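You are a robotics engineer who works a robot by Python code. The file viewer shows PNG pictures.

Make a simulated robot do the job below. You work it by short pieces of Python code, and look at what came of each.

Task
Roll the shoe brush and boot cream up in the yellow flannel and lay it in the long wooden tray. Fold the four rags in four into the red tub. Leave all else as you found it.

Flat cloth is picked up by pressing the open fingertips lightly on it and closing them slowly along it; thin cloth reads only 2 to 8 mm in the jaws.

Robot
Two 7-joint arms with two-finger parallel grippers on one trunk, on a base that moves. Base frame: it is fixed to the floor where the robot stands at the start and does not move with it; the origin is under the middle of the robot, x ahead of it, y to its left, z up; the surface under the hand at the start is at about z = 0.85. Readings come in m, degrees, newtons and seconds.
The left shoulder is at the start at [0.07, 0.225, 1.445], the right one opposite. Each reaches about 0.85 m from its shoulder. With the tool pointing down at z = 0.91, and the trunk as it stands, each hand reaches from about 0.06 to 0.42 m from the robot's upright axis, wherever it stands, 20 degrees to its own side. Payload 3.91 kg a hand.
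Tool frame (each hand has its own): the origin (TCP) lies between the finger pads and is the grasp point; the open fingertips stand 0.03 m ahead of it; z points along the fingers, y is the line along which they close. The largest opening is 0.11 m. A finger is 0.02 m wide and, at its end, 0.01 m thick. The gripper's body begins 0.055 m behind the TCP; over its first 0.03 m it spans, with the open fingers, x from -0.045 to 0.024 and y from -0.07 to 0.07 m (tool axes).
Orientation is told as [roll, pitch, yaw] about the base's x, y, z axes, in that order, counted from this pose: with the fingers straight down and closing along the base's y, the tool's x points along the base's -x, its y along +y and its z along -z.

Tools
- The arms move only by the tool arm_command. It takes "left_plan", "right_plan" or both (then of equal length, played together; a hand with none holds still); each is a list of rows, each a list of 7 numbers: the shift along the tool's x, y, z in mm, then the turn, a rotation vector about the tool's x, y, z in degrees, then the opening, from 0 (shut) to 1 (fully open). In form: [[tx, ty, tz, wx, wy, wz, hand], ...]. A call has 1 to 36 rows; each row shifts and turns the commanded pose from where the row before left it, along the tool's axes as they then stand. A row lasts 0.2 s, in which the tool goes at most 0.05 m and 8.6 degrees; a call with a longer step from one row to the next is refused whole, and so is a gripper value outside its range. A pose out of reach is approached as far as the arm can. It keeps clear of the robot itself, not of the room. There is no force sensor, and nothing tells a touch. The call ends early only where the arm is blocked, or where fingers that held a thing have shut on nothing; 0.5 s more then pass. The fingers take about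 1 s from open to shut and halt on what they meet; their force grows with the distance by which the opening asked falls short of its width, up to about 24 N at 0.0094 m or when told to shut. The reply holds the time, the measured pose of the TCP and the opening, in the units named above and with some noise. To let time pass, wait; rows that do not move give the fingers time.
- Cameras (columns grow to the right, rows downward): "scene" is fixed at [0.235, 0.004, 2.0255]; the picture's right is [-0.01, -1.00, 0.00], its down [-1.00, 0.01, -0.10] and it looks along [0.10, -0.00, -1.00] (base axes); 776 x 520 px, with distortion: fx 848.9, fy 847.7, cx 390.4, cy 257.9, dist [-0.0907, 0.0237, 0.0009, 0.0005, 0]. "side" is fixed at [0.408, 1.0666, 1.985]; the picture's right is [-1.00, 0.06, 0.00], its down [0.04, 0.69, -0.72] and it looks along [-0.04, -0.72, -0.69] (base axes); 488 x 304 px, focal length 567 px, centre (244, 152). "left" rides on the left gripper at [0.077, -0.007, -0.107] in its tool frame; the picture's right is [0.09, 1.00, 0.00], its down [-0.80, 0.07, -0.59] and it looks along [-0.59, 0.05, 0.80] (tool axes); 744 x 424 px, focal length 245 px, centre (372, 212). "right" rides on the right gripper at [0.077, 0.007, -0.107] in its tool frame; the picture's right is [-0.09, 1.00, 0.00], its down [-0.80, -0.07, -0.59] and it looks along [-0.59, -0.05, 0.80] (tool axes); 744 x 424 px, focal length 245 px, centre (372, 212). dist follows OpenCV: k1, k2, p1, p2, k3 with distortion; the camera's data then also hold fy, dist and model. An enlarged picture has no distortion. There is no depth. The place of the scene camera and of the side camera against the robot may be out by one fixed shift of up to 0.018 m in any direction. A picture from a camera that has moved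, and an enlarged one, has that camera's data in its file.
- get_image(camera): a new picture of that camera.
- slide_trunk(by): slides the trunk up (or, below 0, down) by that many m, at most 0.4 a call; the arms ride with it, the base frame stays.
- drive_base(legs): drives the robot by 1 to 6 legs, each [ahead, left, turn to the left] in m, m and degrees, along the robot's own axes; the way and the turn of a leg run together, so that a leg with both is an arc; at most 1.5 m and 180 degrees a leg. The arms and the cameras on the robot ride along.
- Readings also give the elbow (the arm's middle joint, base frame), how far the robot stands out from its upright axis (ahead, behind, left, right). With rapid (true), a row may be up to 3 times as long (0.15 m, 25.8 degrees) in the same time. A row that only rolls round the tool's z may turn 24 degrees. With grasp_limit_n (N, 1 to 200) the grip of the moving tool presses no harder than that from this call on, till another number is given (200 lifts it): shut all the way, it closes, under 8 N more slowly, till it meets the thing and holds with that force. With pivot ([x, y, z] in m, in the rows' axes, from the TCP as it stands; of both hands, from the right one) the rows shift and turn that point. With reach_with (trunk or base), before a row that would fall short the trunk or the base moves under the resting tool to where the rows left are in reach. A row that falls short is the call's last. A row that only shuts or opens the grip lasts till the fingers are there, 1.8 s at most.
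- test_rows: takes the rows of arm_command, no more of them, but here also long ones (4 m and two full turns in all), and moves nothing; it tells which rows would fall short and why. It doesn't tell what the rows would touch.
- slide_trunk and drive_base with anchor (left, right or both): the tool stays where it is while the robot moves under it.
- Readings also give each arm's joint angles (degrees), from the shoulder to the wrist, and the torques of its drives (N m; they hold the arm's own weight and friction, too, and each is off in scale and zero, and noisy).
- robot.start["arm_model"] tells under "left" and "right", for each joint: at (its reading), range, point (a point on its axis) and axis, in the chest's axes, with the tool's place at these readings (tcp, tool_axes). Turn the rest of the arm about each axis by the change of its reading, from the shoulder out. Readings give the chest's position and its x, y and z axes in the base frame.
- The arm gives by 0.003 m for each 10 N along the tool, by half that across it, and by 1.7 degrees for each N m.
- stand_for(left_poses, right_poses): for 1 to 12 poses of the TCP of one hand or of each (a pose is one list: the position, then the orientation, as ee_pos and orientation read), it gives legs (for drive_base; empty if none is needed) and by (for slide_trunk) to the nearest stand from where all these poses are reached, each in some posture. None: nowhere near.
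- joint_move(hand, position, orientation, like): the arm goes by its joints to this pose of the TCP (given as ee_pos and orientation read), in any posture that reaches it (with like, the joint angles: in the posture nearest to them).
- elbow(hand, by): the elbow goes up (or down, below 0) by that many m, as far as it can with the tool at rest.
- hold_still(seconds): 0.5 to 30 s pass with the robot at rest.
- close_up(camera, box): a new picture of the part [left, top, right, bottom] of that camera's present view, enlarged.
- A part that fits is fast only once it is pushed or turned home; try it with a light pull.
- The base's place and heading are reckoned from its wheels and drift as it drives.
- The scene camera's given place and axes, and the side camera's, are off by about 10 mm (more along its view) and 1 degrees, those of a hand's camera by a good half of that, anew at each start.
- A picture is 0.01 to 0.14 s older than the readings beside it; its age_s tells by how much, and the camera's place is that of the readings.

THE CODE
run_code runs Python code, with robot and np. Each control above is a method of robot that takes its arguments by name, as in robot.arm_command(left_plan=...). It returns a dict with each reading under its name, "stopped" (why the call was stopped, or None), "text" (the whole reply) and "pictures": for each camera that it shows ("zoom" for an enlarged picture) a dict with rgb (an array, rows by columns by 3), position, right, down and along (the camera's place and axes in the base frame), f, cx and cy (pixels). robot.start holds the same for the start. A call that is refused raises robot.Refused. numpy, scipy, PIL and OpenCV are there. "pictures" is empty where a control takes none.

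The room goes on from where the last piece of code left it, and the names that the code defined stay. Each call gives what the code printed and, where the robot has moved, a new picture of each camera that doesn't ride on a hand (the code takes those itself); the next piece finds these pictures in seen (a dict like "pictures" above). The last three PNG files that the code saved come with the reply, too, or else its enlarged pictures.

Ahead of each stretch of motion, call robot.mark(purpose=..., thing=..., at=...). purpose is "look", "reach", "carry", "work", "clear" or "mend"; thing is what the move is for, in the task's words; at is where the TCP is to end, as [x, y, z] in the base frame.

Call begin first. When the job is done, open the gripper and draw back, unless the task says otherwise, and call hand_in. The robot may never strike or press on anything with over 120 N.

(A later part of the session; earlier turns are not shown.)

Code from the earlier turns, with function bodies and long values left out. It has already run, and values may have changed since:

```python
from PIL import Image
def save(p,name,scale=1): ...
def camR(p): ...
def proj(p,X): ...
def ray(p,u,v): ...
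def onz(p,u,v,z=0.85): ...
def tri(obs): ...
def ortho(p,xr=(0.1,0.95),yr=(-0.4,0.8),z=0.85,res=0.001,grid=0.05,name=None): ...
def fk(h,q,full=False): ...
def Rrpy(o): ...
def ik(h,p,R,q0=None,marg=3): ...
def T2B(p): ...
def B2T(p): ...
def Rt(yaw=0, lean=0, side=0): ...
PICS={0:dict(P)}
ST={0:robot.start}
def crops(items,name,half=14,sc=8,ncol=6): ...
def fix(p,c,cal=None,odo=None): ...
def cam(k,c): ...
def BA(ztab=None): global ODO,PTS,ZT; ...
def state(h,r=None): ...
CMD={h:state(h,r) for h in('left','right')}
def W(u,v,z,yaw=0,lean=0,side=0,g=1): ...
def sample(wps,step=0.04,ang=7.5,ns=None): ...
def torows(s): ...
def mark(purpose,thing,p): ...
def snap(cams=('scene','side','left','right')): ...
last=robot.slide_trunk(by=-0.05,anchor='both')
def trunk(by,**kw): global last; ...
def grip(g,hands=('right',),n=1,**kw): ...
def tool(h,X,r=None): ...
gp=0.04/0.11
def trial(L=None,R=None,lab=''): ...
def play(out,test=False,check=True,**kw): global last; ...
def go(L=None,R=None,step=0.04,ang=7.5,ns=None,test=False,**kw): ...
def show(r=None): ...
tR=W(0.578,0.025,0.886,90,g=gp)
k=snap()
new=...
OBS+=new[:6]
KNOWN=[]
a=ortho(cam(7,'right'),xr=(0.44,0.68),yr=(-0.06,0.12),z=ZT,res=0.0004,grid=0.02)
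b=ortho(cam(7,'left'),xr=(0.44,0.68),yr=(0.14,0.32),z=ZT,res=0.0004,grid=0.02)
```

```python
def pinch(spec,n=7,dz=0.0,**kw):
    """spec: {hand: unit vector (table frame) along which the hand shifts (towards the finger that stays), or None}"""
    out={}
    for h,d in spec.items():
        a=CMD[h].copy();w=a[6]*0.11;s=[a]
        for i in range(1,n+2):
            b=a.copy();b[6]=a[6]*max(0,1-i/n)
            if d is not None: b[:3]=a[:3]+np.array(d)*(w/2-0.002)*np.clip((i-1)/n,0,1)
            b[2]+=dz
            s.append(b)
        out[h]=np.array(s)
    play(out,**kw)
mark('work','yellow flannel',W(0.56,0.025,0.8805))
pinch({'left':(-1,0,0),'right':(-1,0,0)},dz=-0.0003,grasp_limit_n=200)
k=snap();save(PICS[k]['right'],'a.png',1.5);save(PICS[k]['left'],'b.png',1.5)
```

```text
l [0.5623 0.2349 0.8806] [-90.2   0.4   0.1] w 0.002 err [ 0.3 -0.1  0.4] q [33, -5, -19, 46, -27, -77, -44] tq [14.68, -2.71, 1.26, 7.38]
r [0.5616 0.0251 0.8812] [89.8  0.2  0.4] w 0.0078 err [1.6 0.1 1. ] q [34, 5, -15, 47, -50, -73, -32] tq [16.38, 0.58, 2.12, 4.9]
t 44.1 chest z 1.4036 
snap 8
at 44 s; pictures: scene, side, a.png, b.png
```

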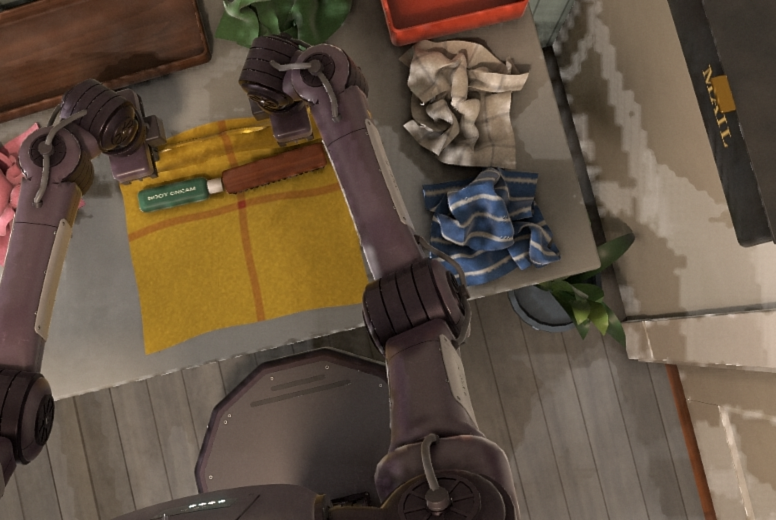

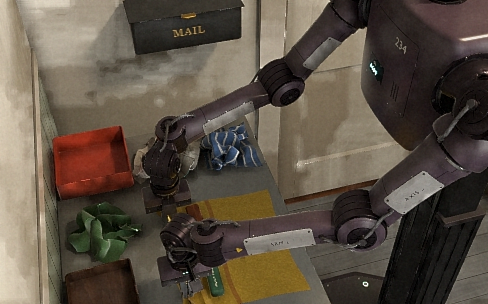

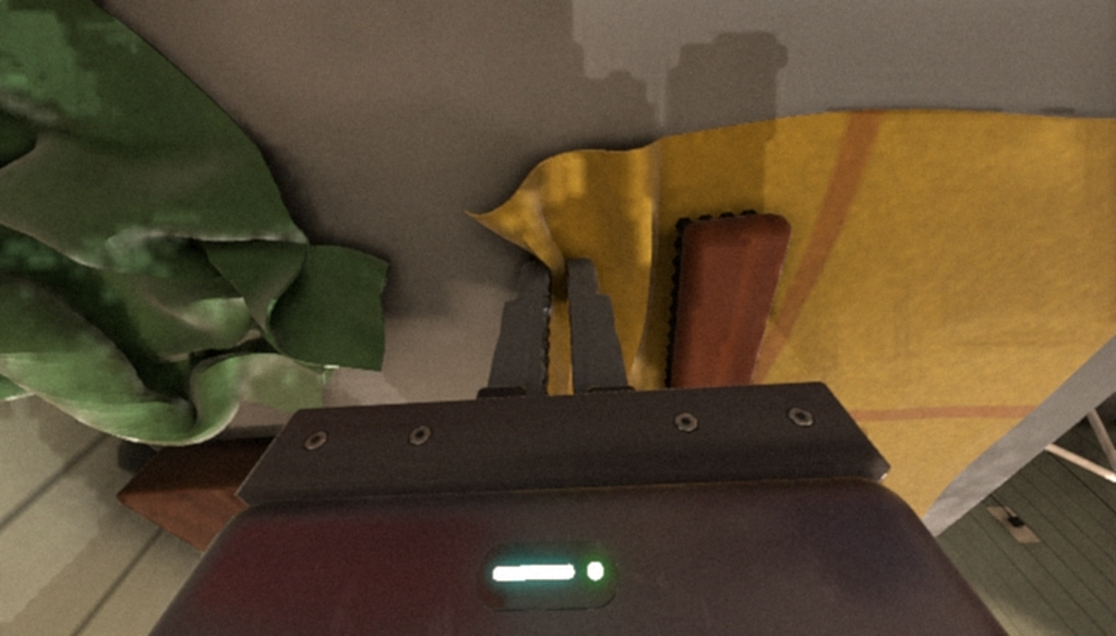

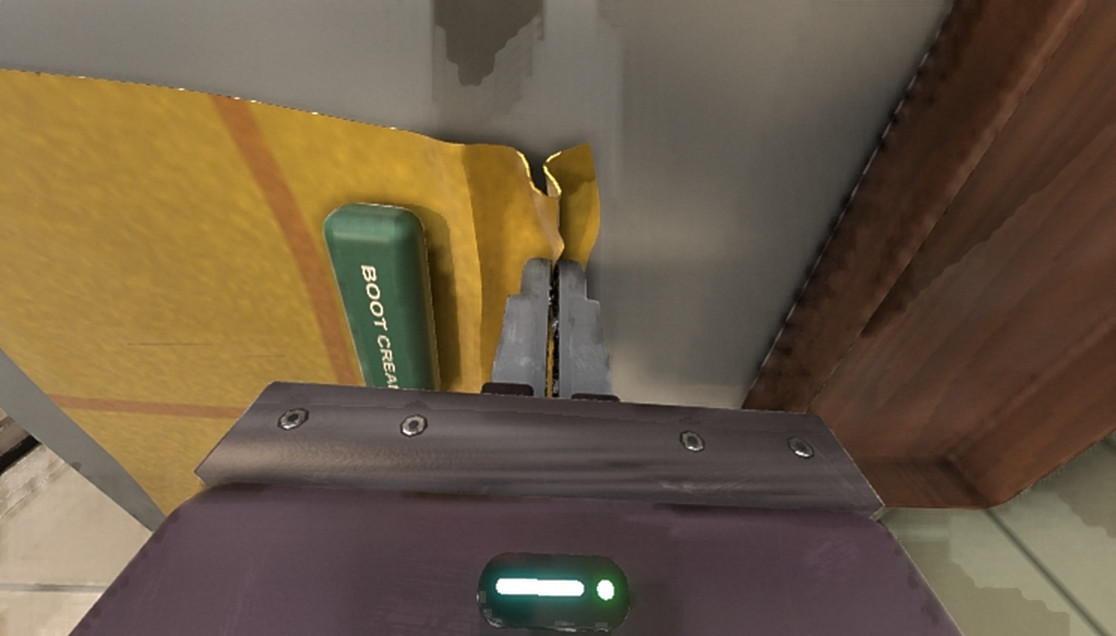

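```python
save(robot.close_up(camera='right',box=[290,80,470,280])['pictures']['zoom'],'a.png',2)
save(robot.close_up(camera='side',box=[130,185,230,245])['pictures']['zoom'],'b.png',2)
save(robot.close_up(camera='scene',box=[100,70,360,240])['pictures']['zoom'],'c.png',1.5)
print(last['text'])
```

```text
time_s: 44.1
left_ee_pos: [0.4963, 0.3536, 0.8806]
left_orientation: [0.4, 0.1, -77.4]
left_gripper_width: 0.002
left_joint angles: [33.3, -5.4, -19.4, 45.5, -26.8, -76.7, -44.2]
left_joint torques: [14.68, -2.71, 1.26, 7.38, -0.21, -0.19, 0.36]
left_elbow: [0.155, 0.417, 1.165]
right_ee_pos: [0.5421, 0.1489, 0.8812]
right_orientation: [-0.2, -0.4, 102.6]
right_gripper_width: 0.0078
right_joint angles: [33.8, 5.3, -15.0, 47.2, -49.8, -72.9, -31.9]
right_joint torques: [16.38, 0.58, 2.12, 4.9, -0.18, -0.42, 0.18]
right_elbow: [0.252, -0.01, 1.166]
left joints allow a turn about the tool's z of: [240.0, -70.0]
right joints allow a turn about the tool's z of: [190.0, -230.0]
trunk travel left (down, up): [-0.899, 0.041]
robot x, y, heading: [-0.0499, 0.1751, 12.2]
stands out: [0.63, 0.26, 0.28, 0.31]
chest position: [-0.0424, 0.1791, 1.4036]
chest axes: [[0.977, 0.213, -0.0039], [-0.213, 0.9771, 0.0004], [0.0039, 0.0005, 1.0]]
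at 44 s; pictures: a.png, b.png, c.png
```

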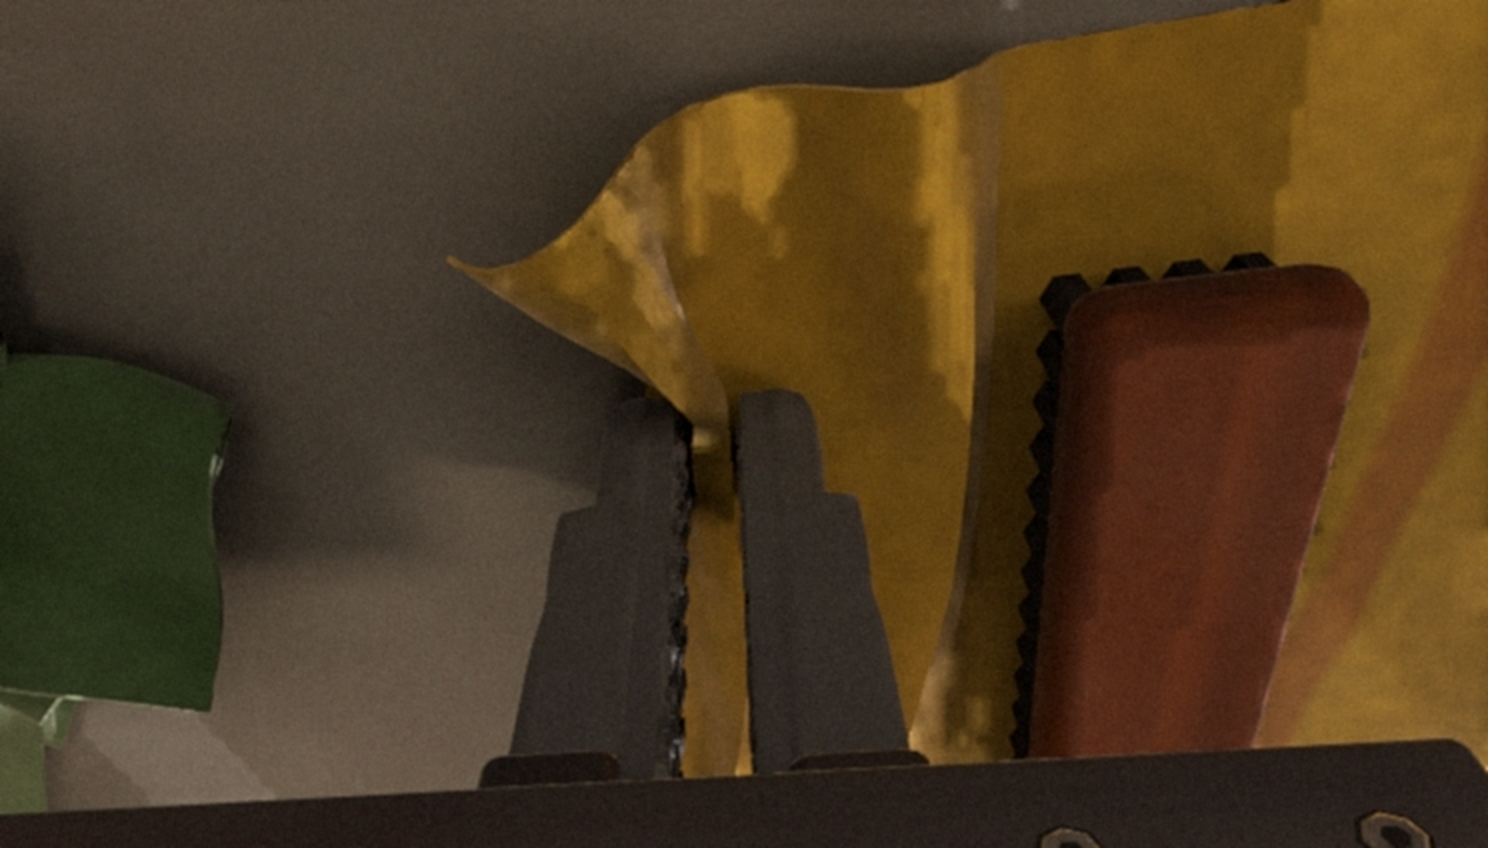

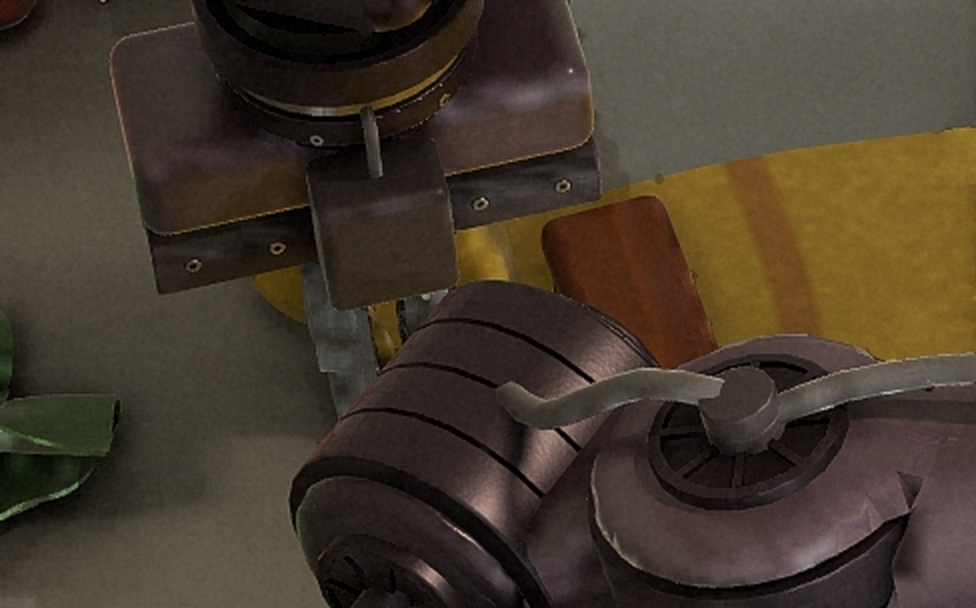

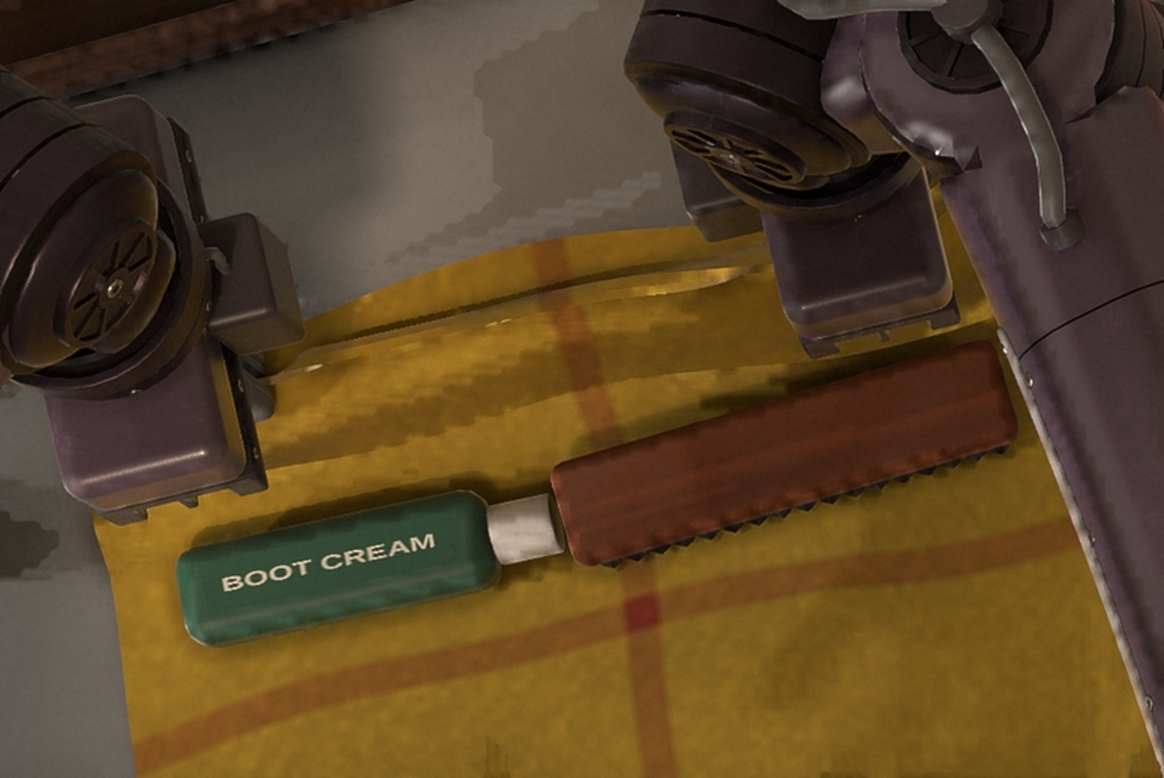

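```python
def WT(u,v,z,yaw=0,lean=0,side=0,g=1):
    return np.r_[np.array([u,v,z])-0.03*Rt(yaw,lean,side)[:,2],yaw,lean,side,g]
def tip(h):
    s=CMD[h];return s[:3]+0.03*Rt(*s[3:6])[:,2]
pth=[(0.555,0.876,8),(0.532,0.897,24),(0.507,0.901,42),(0.490,0.895,54)]
Rw=[WT(u,0.025,z,90,l,g=0) for u,z,l in pth];Lw=[WT(u,0.235,z-0.001,-90,l,g=0) for u,z,l in pth]
mark('work','yellow flannel',Rw[-1])
if go(L=Lw,R=Rw,step=0.012,ang=5,test=True):
    go(L=Lw[:2],R=Rw[:2],step=0.012,ang=5)
k=snap();save(PICS[k]['right'],'a.png',1.5);save(PICS[k]['left'],'b.png',1.5)
```

```text
14 rows: every row is in reach
l [0.519  0.2347 0.9233] [-90.   24.2  -0. ] w 0.002 err [-0.8 -0.3 -0.1] q [17, 14, -41, 85, -16, -70, -32] tq [12.16, -1.75, 3.53, 8.73]
r [0.5189 0.0251 0.9244] [90.1 23.9  0.3] w 0.0078 err [-0.9  0.1 -0. ] q [13, 24, -30, 90, -36, -63, -23] tq [13.58, 2.39, 4.59, 6.93]
t 46.5 chest z 1.4036 
snap 9
at 47 s; pictures: scene, side, a.png, b.png
```

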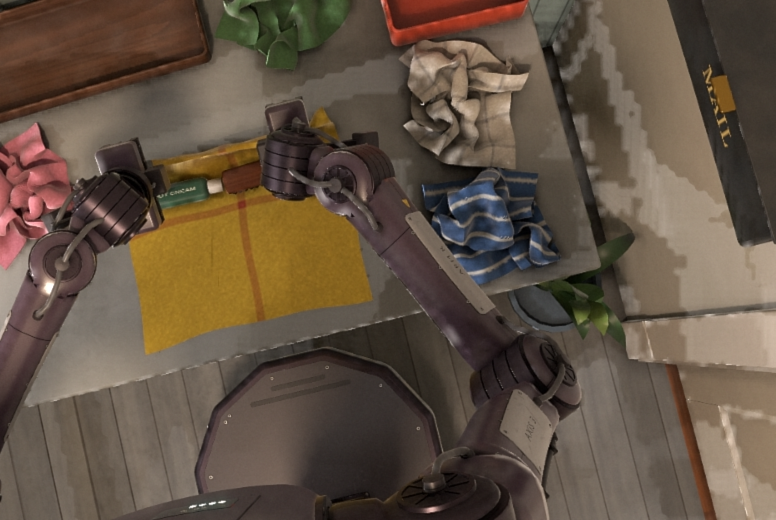

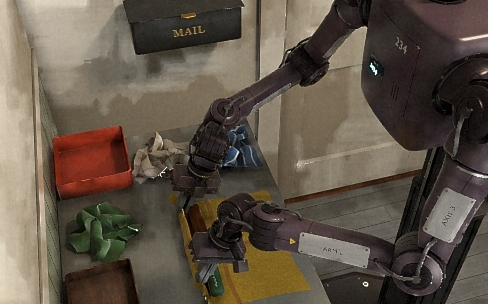

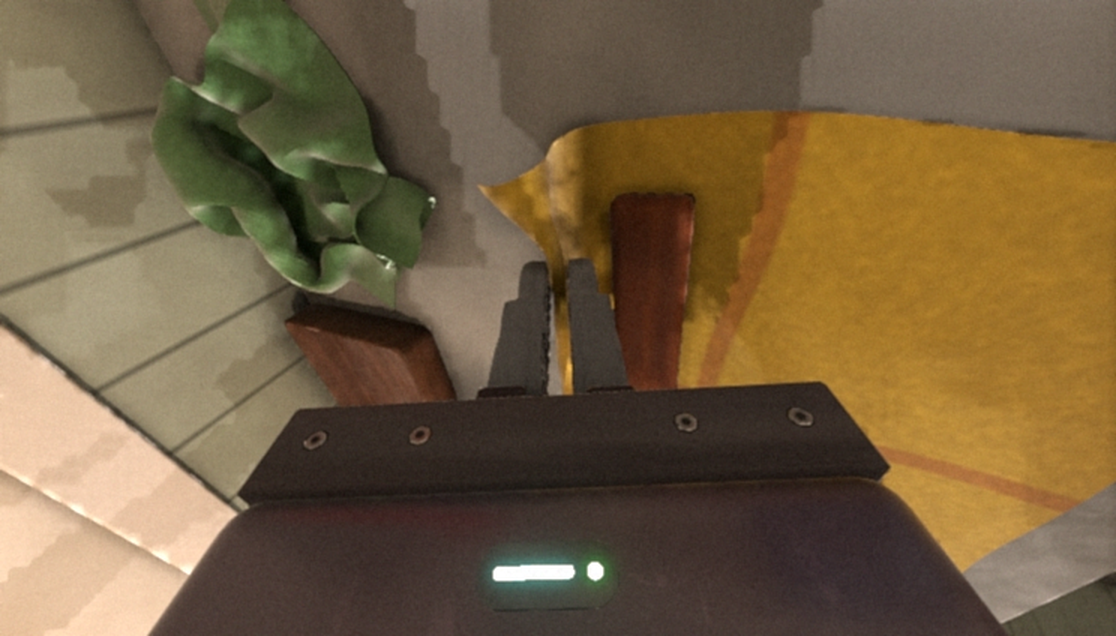

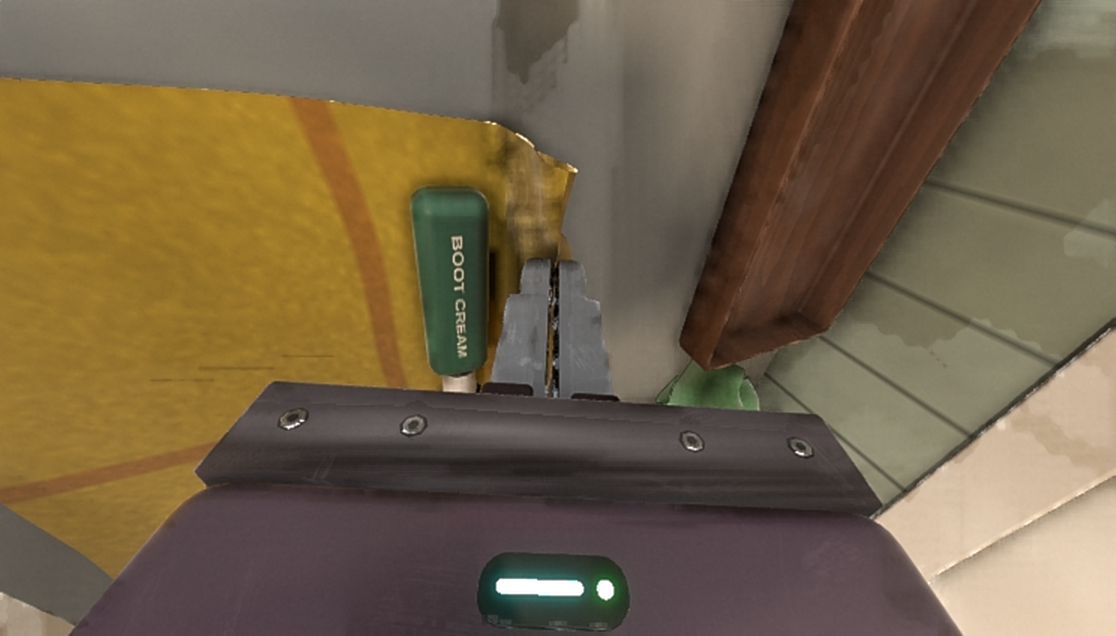

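```python
pth=[(0.505,0.902,42),(0.483,0.895,54)]
Rw=[WT(u,0.025,z,90,l,g=0) for u,z,l in pth];Lw=[WT(u,0.235,z-0.002,-90,l,g=0) for u,z,l in pth]
go(L=Lw,R=Rw,step=0.012,ang=5)
k=snap();save(robot.close_up(camera='right',box=[220,40,540,280])['pictures']['zoom'],'a.png',1.5);save(robot.close_up(camera='left',box=[220,40,540,280])['pictures']['zoom'],'b.png',1.5)
save(robot.close_up(camera='scene',box=[100,90,380,280])['pictures']['zoom'],'c.png',1.5)
```

```text
l [0.4579 0.235  0.9109] [-90.3  54.2   0. ] w 0.002 err [-0.8 -0.   0.3] q [33, 27, -101, 90, 52, -56, -36] tq [10.09, -0.95, 5.39, 6.16]
r [0.4577 0.0253 0.912 ] [90.2 54.1  0.2] w 0.0078 err [-1.   0.3 -0.6] q [11, 41, -72, 98, 40, -40, -44] tq [7.89, 3.93, 4.75, 6.01]
t 48.6 chest z 1.4036 
snap 10
at 49 s; pictures: scene, side, a.png, b.png, c.png
```

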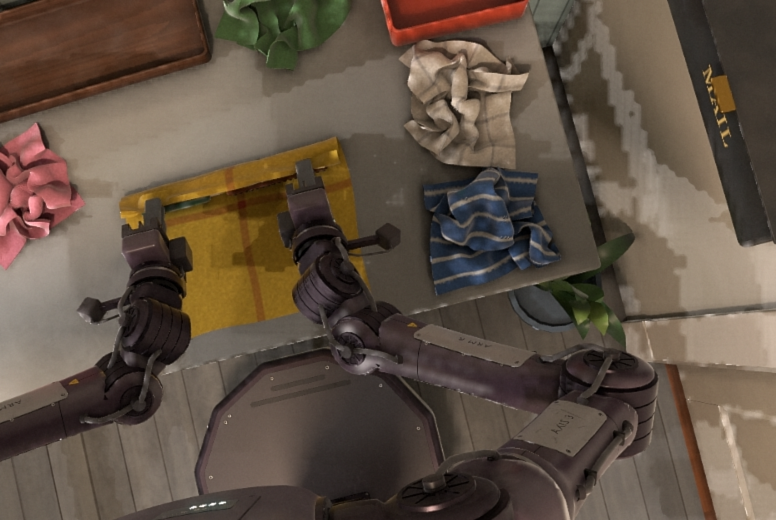

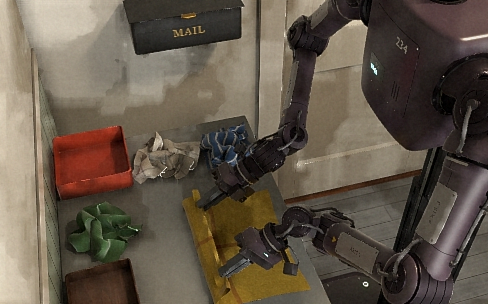

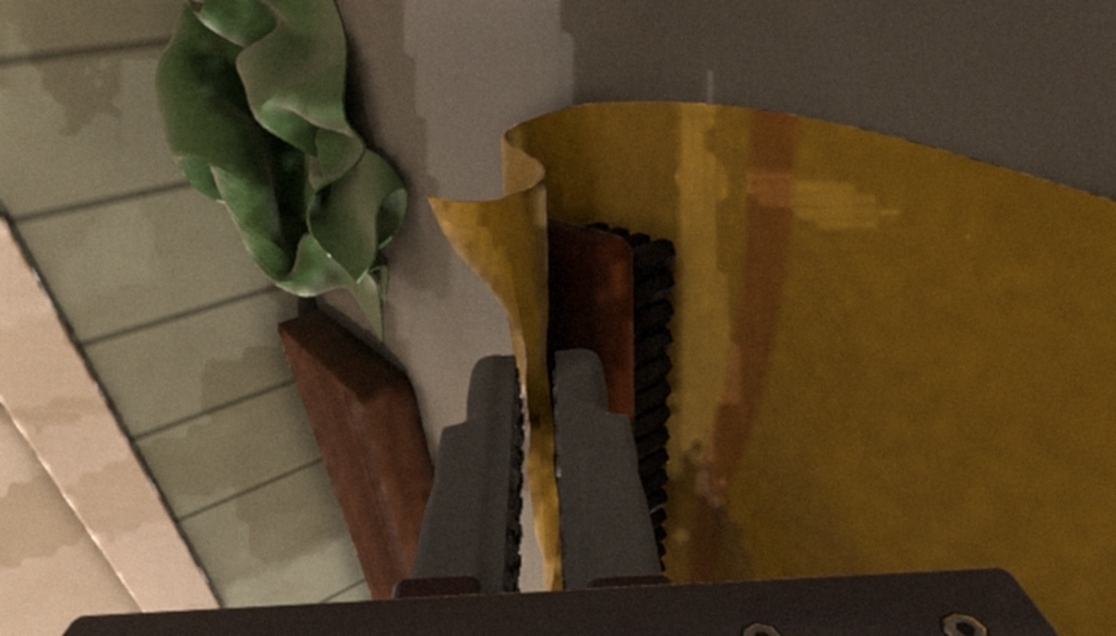

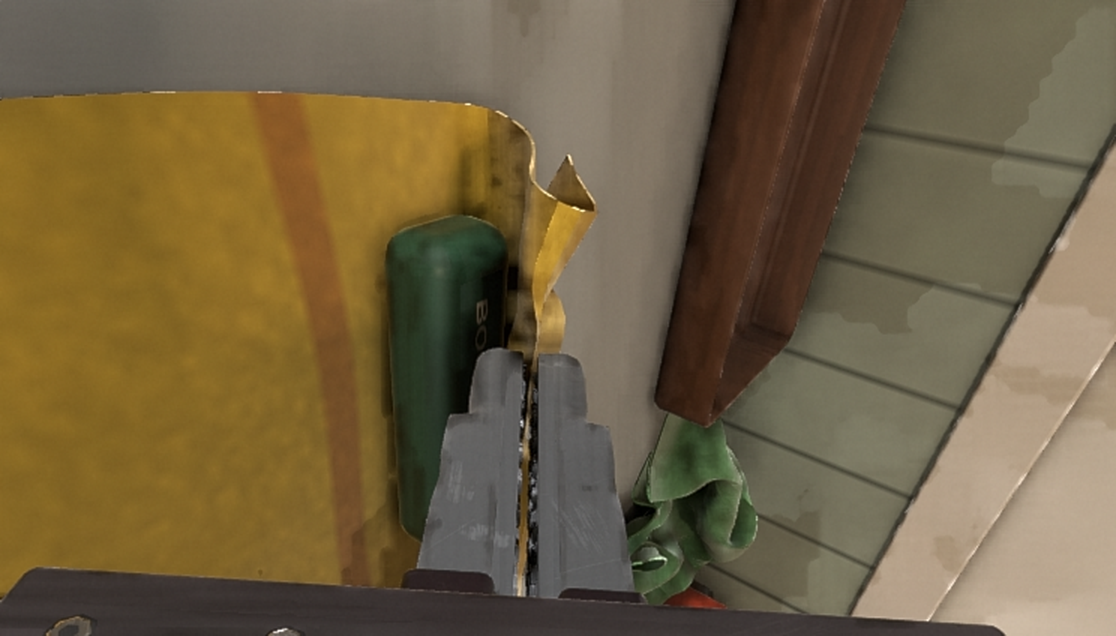

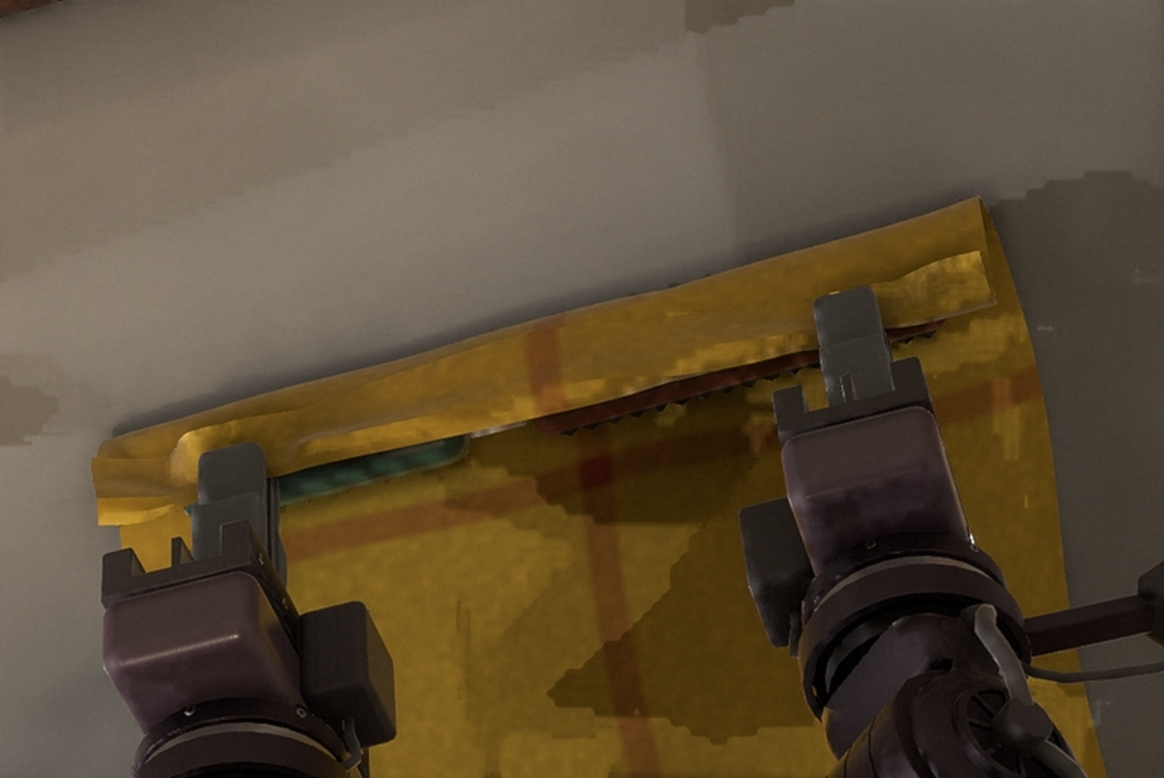

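```python
l=54;cl=np.array([np.cos(np.radians(l)),0,np.sin(np.radians(l))])
def rel(h,v,dz,yaw):
    t0=np.array([0.481,v,0.895+dz]);w=0.044
    a=t0+cl*(w/2-0.003)
    b=a+[-0.028,0,-0.004]
    c=b+[-0.03,0,0.004]
    return [WT(*a,yaw,l,g=w/.11),WT(*b,yaw,l,g=w/.11),WT(*c,yaw,l-8,g=w/.11)]
Rw=rel('right',0.025,0,90);Lw=rel('left',0.235,-0.002,-90)
mark('clear','yellow flannel',Rw[-1])
go(L=Lw,R=Rw,step=0.012,ns=[5,3,2])
k=snap();save(robot.close_up(camera='right',box=[220,40,540,280])['pictures']['zoom'],'a.png',1.5);save(robot.close_up(camera='left',box=[220,40,540,280])['pictures']['zoom'],'b.png',1.5)
save(robot.close_up(camera='scene',box=[100,90,380,280])['pictures']['zoom'],'c.png',1.5)
print(B2T(last['left_elbow']),B2T(last['right_elbow']))
```

```text
l [0.4123 0.2349 0.9286] [-90.   46.1  -0. ] w 0.0437 err [-0.3 -0.1 -0.6] q [31, 31, -99, 101, 51, -64, -39] tq [9.76, -0.29, 4.77, 6.95]
r [0.4122 0.0247 0.9309] [90.1 46.1  0.5] w 0.0441 err [-0.4 -0.3 -0.3] q [8, 47, -69, 110, 35, -49, -43] tq [6.4, 5.97, 4.35, 6.55]
t 51.9 chest z 1.4036 
snap 11
[0.19999454 0.54626659 1.173     ] [ 0.09513834 -0.24927233  1.1899    ]
at 52 s; pictures: scene, side, a.png, b.png, c.png
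```

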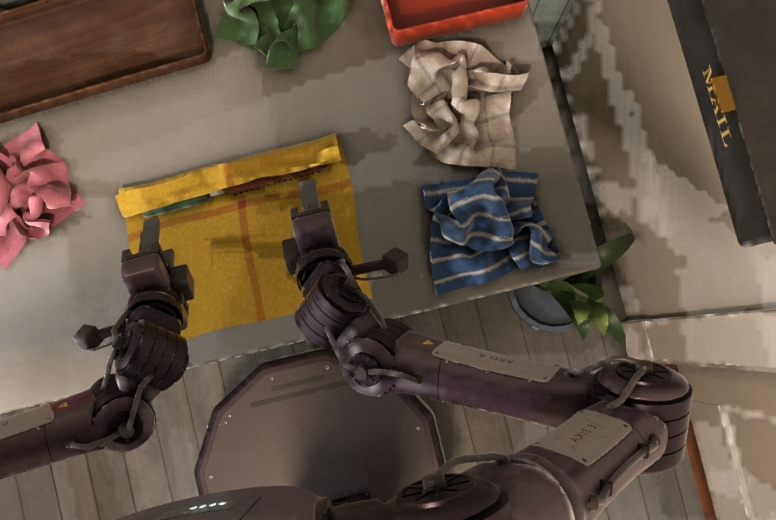

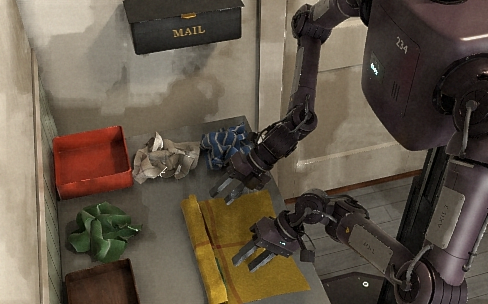

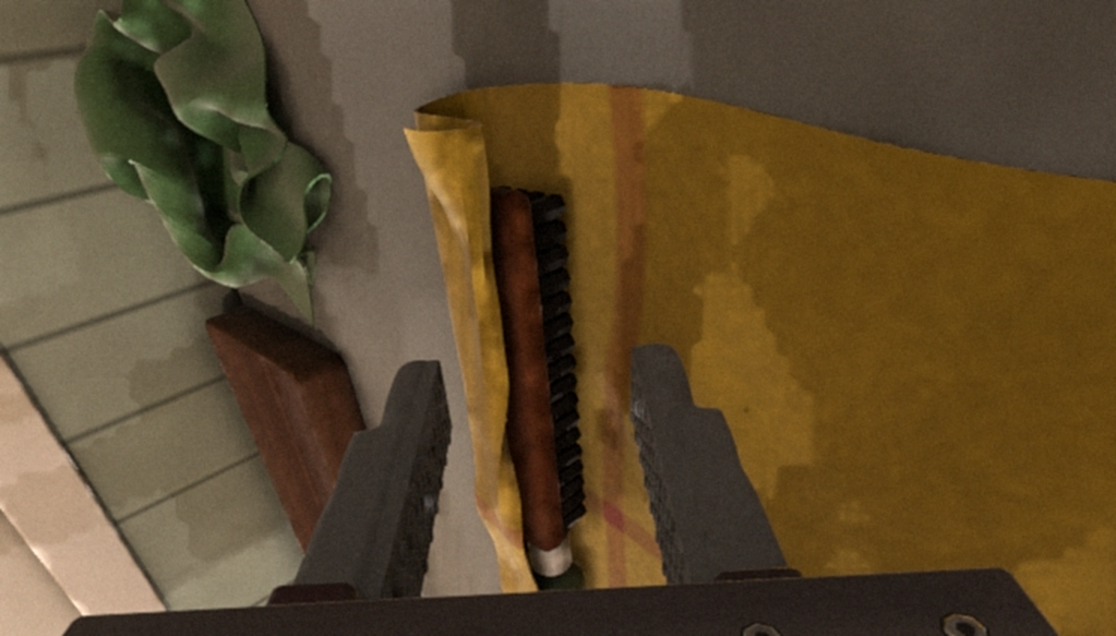

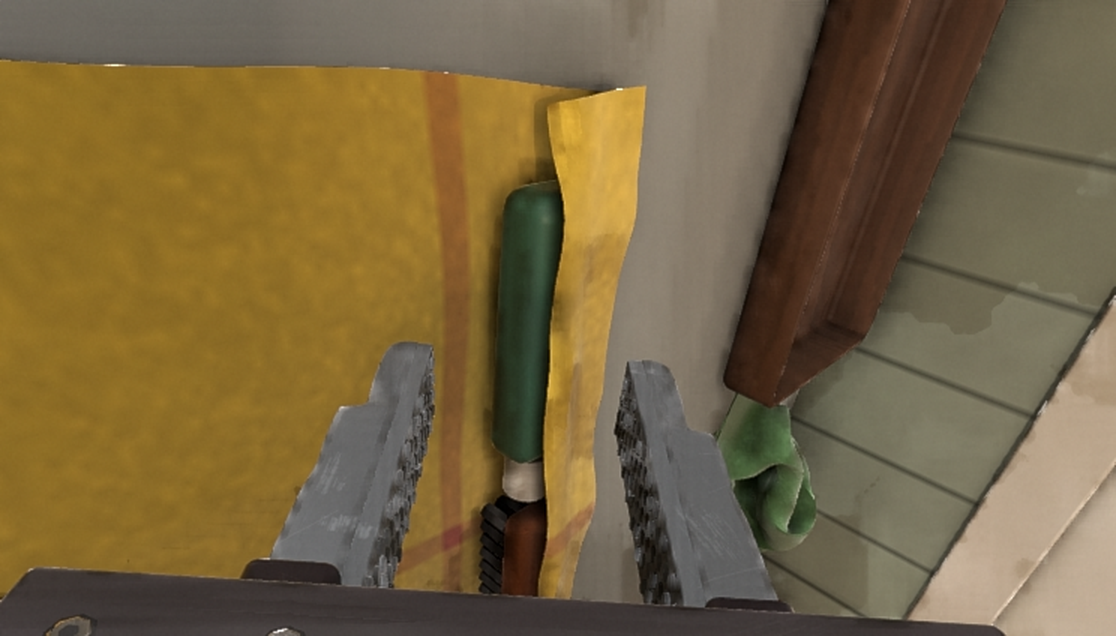

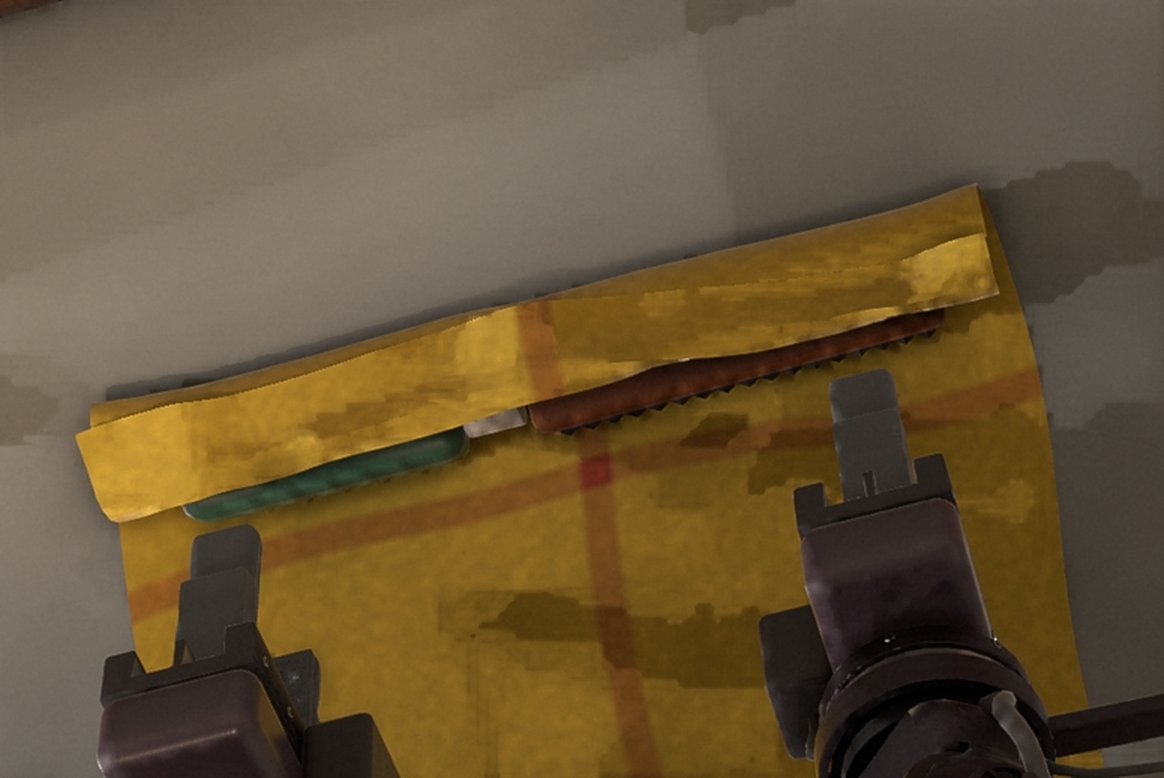

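```python
ortho(cam(9,'scene'),xr=(0.24,0.6),yr=(-0.08,0.36),z=ZT,res=0.0004,grid=0.02,name='c.png')
gp=0.036/0.11
tR=W(0.316,0.035,0.9,90,g=gp);tL=W(0.321,0.24,0.9,-90,g=gp)
mark('reach','yellow flannel',tR-[0,0,0.019,0,0,0,0])
go(R=[W(0.35,0.03,0.925,90,18,g=gp),tR],L=[W(0.35,0.238,0.925,-90,18,g=gp),tL],step=0.03)
k=snap()
a=ortho(cam(k,'right'),xr=(0.25,0.55),yr=(-0.06,0.12),z=ZT,res=0.0004,grid=0.02);b=ortho(cam(k,'left'),xr=(0.25,0.55),yr=(0.15,0.33),z=ZT,res=0.0004,grid=0.02)
Image.fromarray(np.hstack([b[:745],a[:745]])).save('b.png')
```

```text
l [0.3208 0.2403 0.899 ] [-90.1   0.2   0.2] w 0.0359 err [-0.2  0.3 -1. ] q [-12, 8, -32, 105, -4, -90, -53] tq [5.44, -2.67, 0.09, 8.92]
r [0.3166 0.0352 0.899 ] [89.8  0.1  0.4] w 0.0359 err [ 0.6  0.2 -1. ] q [-16, 1, -2, 106, -63, -90, -25] tq [4.72, -1.14, 0.52, 6.95]
t 54.7 chest z 1.4038 
snap 12
at 55 s; pictures: scene, side, c.png, b.png
```

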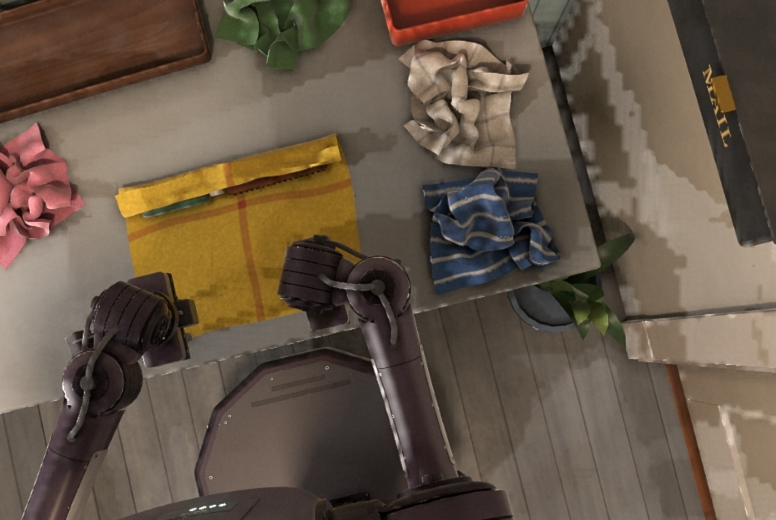

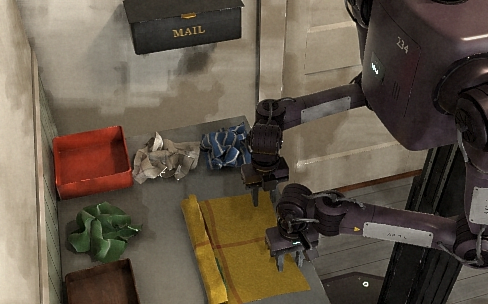

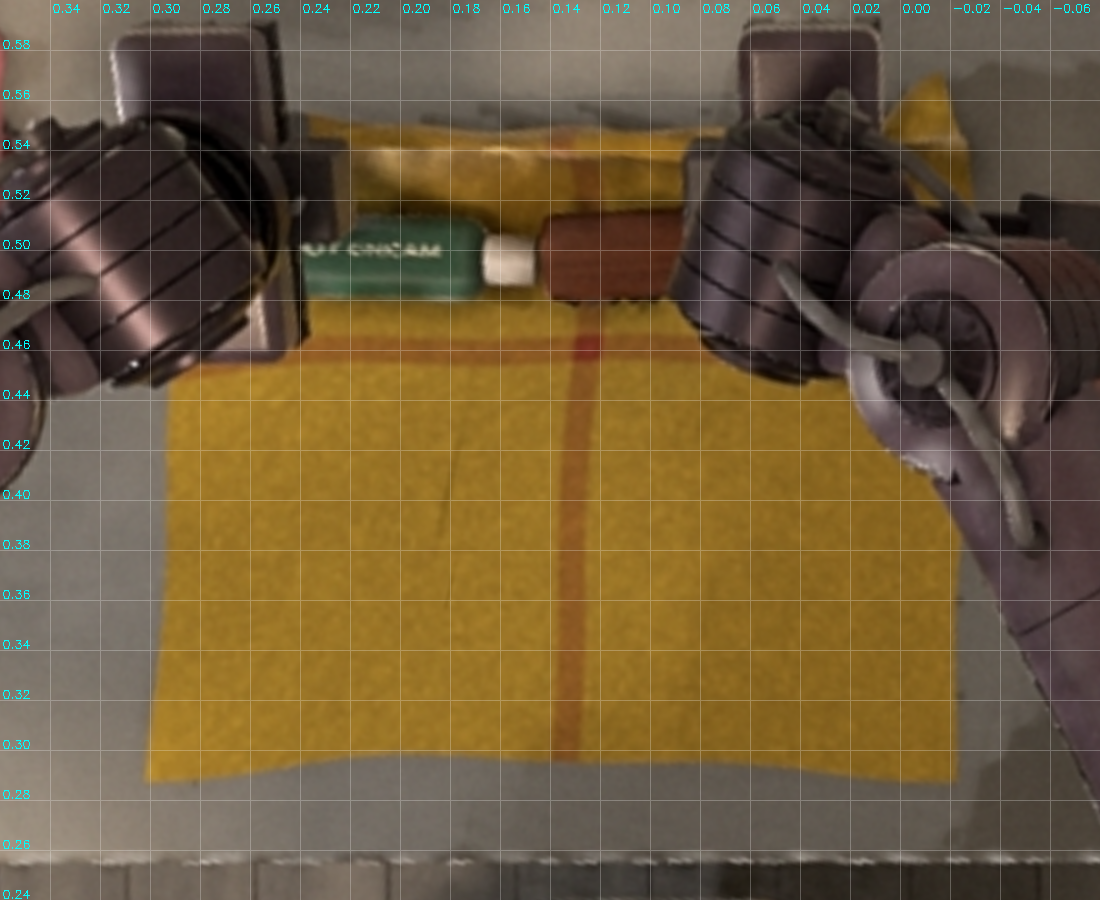

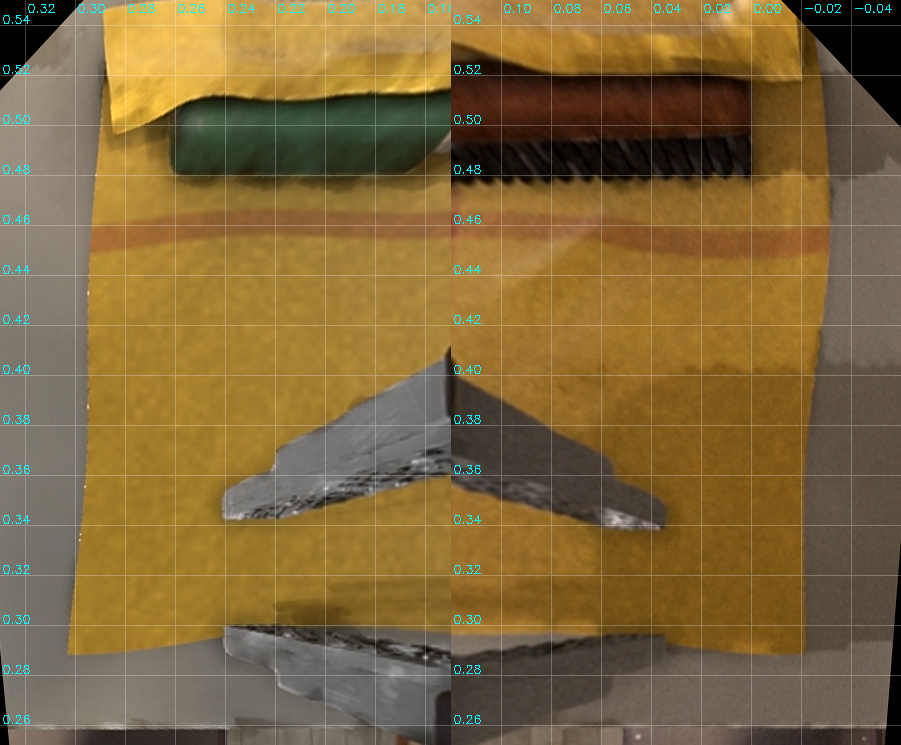

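```python
def pinch(spec,n=6,dz=0.0,frac=1.0,**kw):
    out={}
    for h,d in spec.items():
        a=CMD[h].copy();w=a[6]*0.11;s=[a]
        for i in range(1,n+3):
            b=a.copy();b[6]=a[6]*max(0,1-i/n)
            if d is not None: b[:3]=a[:3]+np.array(d)*frac*(w/2-0.002)*(0.06*min(i,2)/2+0.94*np.clip((i-2)/n,0,1))
            b[2]+=dz
            s.append(b)
        out[h]=np.array(s)
    play(out,**kw)
go(R=[W(0.3175,0.035,0.887,90,g=gp),W(0.3175,0.035,0.881,90,g=gp)],L=[W(0.321,0.24,0.887,-90,g=gp),W(0.321,0.24,0.8808,-90,g=gp)],step=[0.013,0.0035])
mark('work','yellow flannel',W(0.334,0.035,0.881))
pinch({'left':(1,0,0),'right':(1,0,0)})
k=snap();save(robot.close_up(camera='right',box=[220,40,540,280])['pictures']['zoom'],'a.png',1.5);save(robot.close_up(camera='left',box=[220,40,540,280])['pictures']['zoom'],'b.png',1.5)
```

```text
l [0.3205 0.2403 0.8808] [-90.1   0.2   0.2] w 0.0355 err [-0.5  0.3  0. ] q [-12, 8, -32, 102, -4, -87, -53] tq [4.82, -2.95, 0.38, 7.39]
r [0.3171 0.0349 0.8813] [89.9  0.1  0.4] w 0.0359 err [-0.4 -0.1  0.3] q [-14, 6, -7, 103, -60, -85, -22] tq [4.5, -0.6, 1.23, 6.07]
t 55.8 chest z 1.404 
l [0.3363 0.2405 0.8808] [-90.1   0.3  -0.1] w 0.002 err [-0.7  0.5  0. ] q [-10, 6, -30, 99, -4, -87, -54] tq [5.62, -2.06, 0.26, 7.58]
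r [0.3337 0.0356 0.8812] [89.9 -0.1  0.3] w 0.0082 err [0.2 0.6 0.2] q [-12, 4, -6, 100, -60, -86, -24] tq [5.25, -0.52, 1.29, 6.16]
t 63.3 chest z 1.4038 
snap 13
at 63 s; pictures: scene, side, a.png, b.png
```

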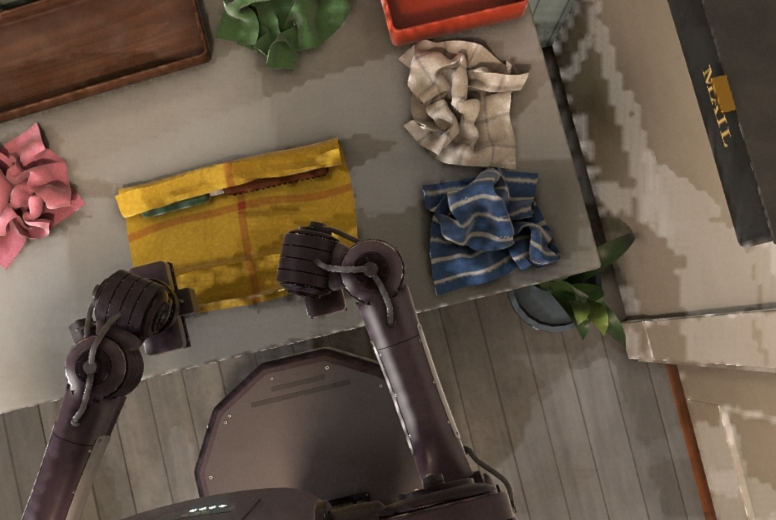

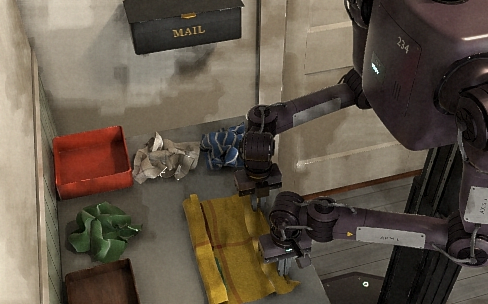

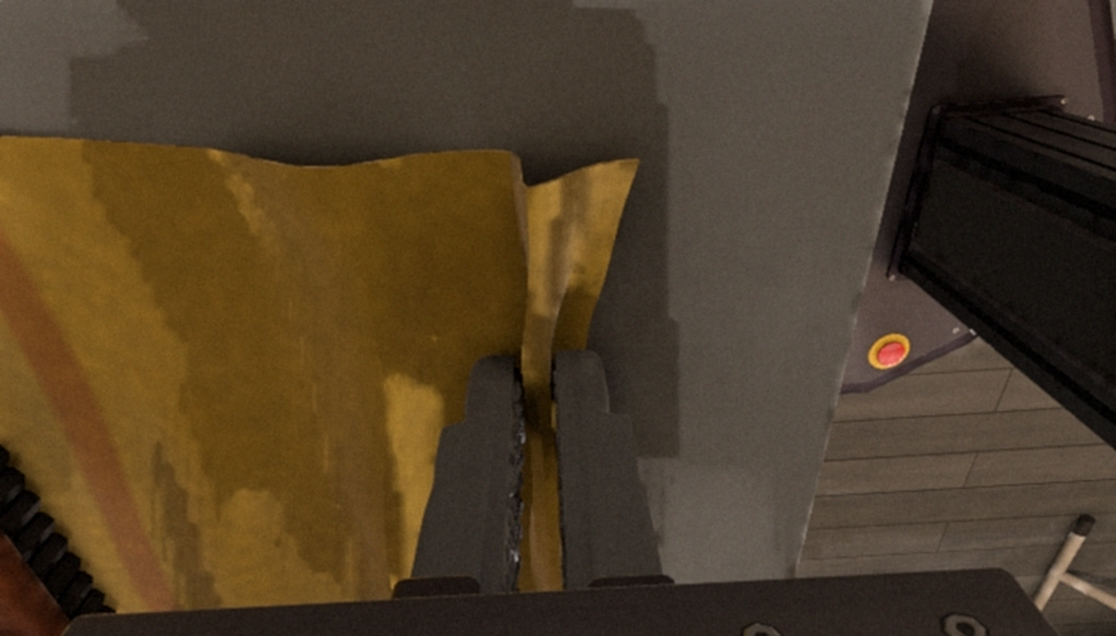

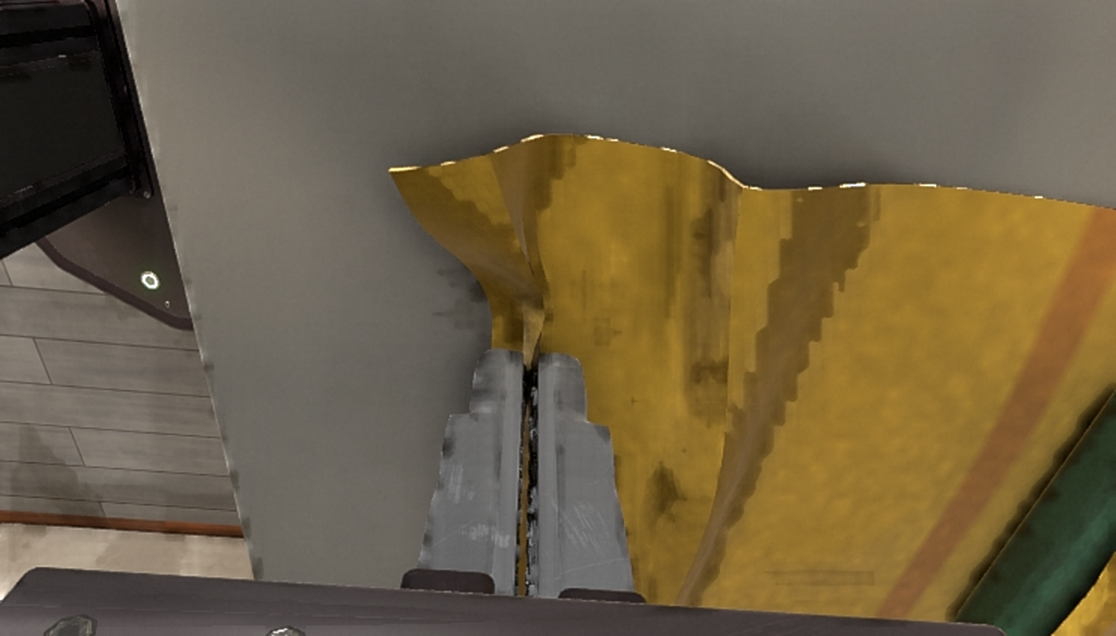

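```python
pth=[(0.345,0.893,3),(0.385,0.953,10),(0.44,0.982,12),(0.495,0.984,10),(0.545,0.962,6),(0.573,0.925,2)]
Rw=[WT(u-0.002,0.035-0.007*min(1,i/3),z,90,l,g=0) for i,(u,z,l) in enumerate(pth)];Lw=[WT(u+0.002,0.24-0.007*min(1,i/3),z,-90,l,g=0) for i,(u,z,l) in enumerate(pth)]
mark('work','yellow flannel',Rw[-1])
go(L=Lw,R=Rw,step=0.02,ang=5)
k=snap();save(PICS[k]['right'],'a.png',1.5);save(PICS[k]['left'],'b.png',1.5)
```

```text
l [0.575  0.233  0.9551] [-90.1   2.4   0.2] w 0.002 err [ 1.1 -0.   0.1] q [29, -8, -17, 62, -8, -90, -63] tq [16.11, -4.79, 0.25, 9.23]
r [0.5701 0.0283 0.954 ] [90.2  2.3  0. ] w 0.0082 err [ 0.2  0.3 -1. ] q [28, -1, -2, 65, -44, -91, -44] tq [18.21, -1.15, 0.96, 7.8]
t 68.5 chest z 1.4039 
snap 14
at 69 s; pictures: scene, side, a.png, b.png
```

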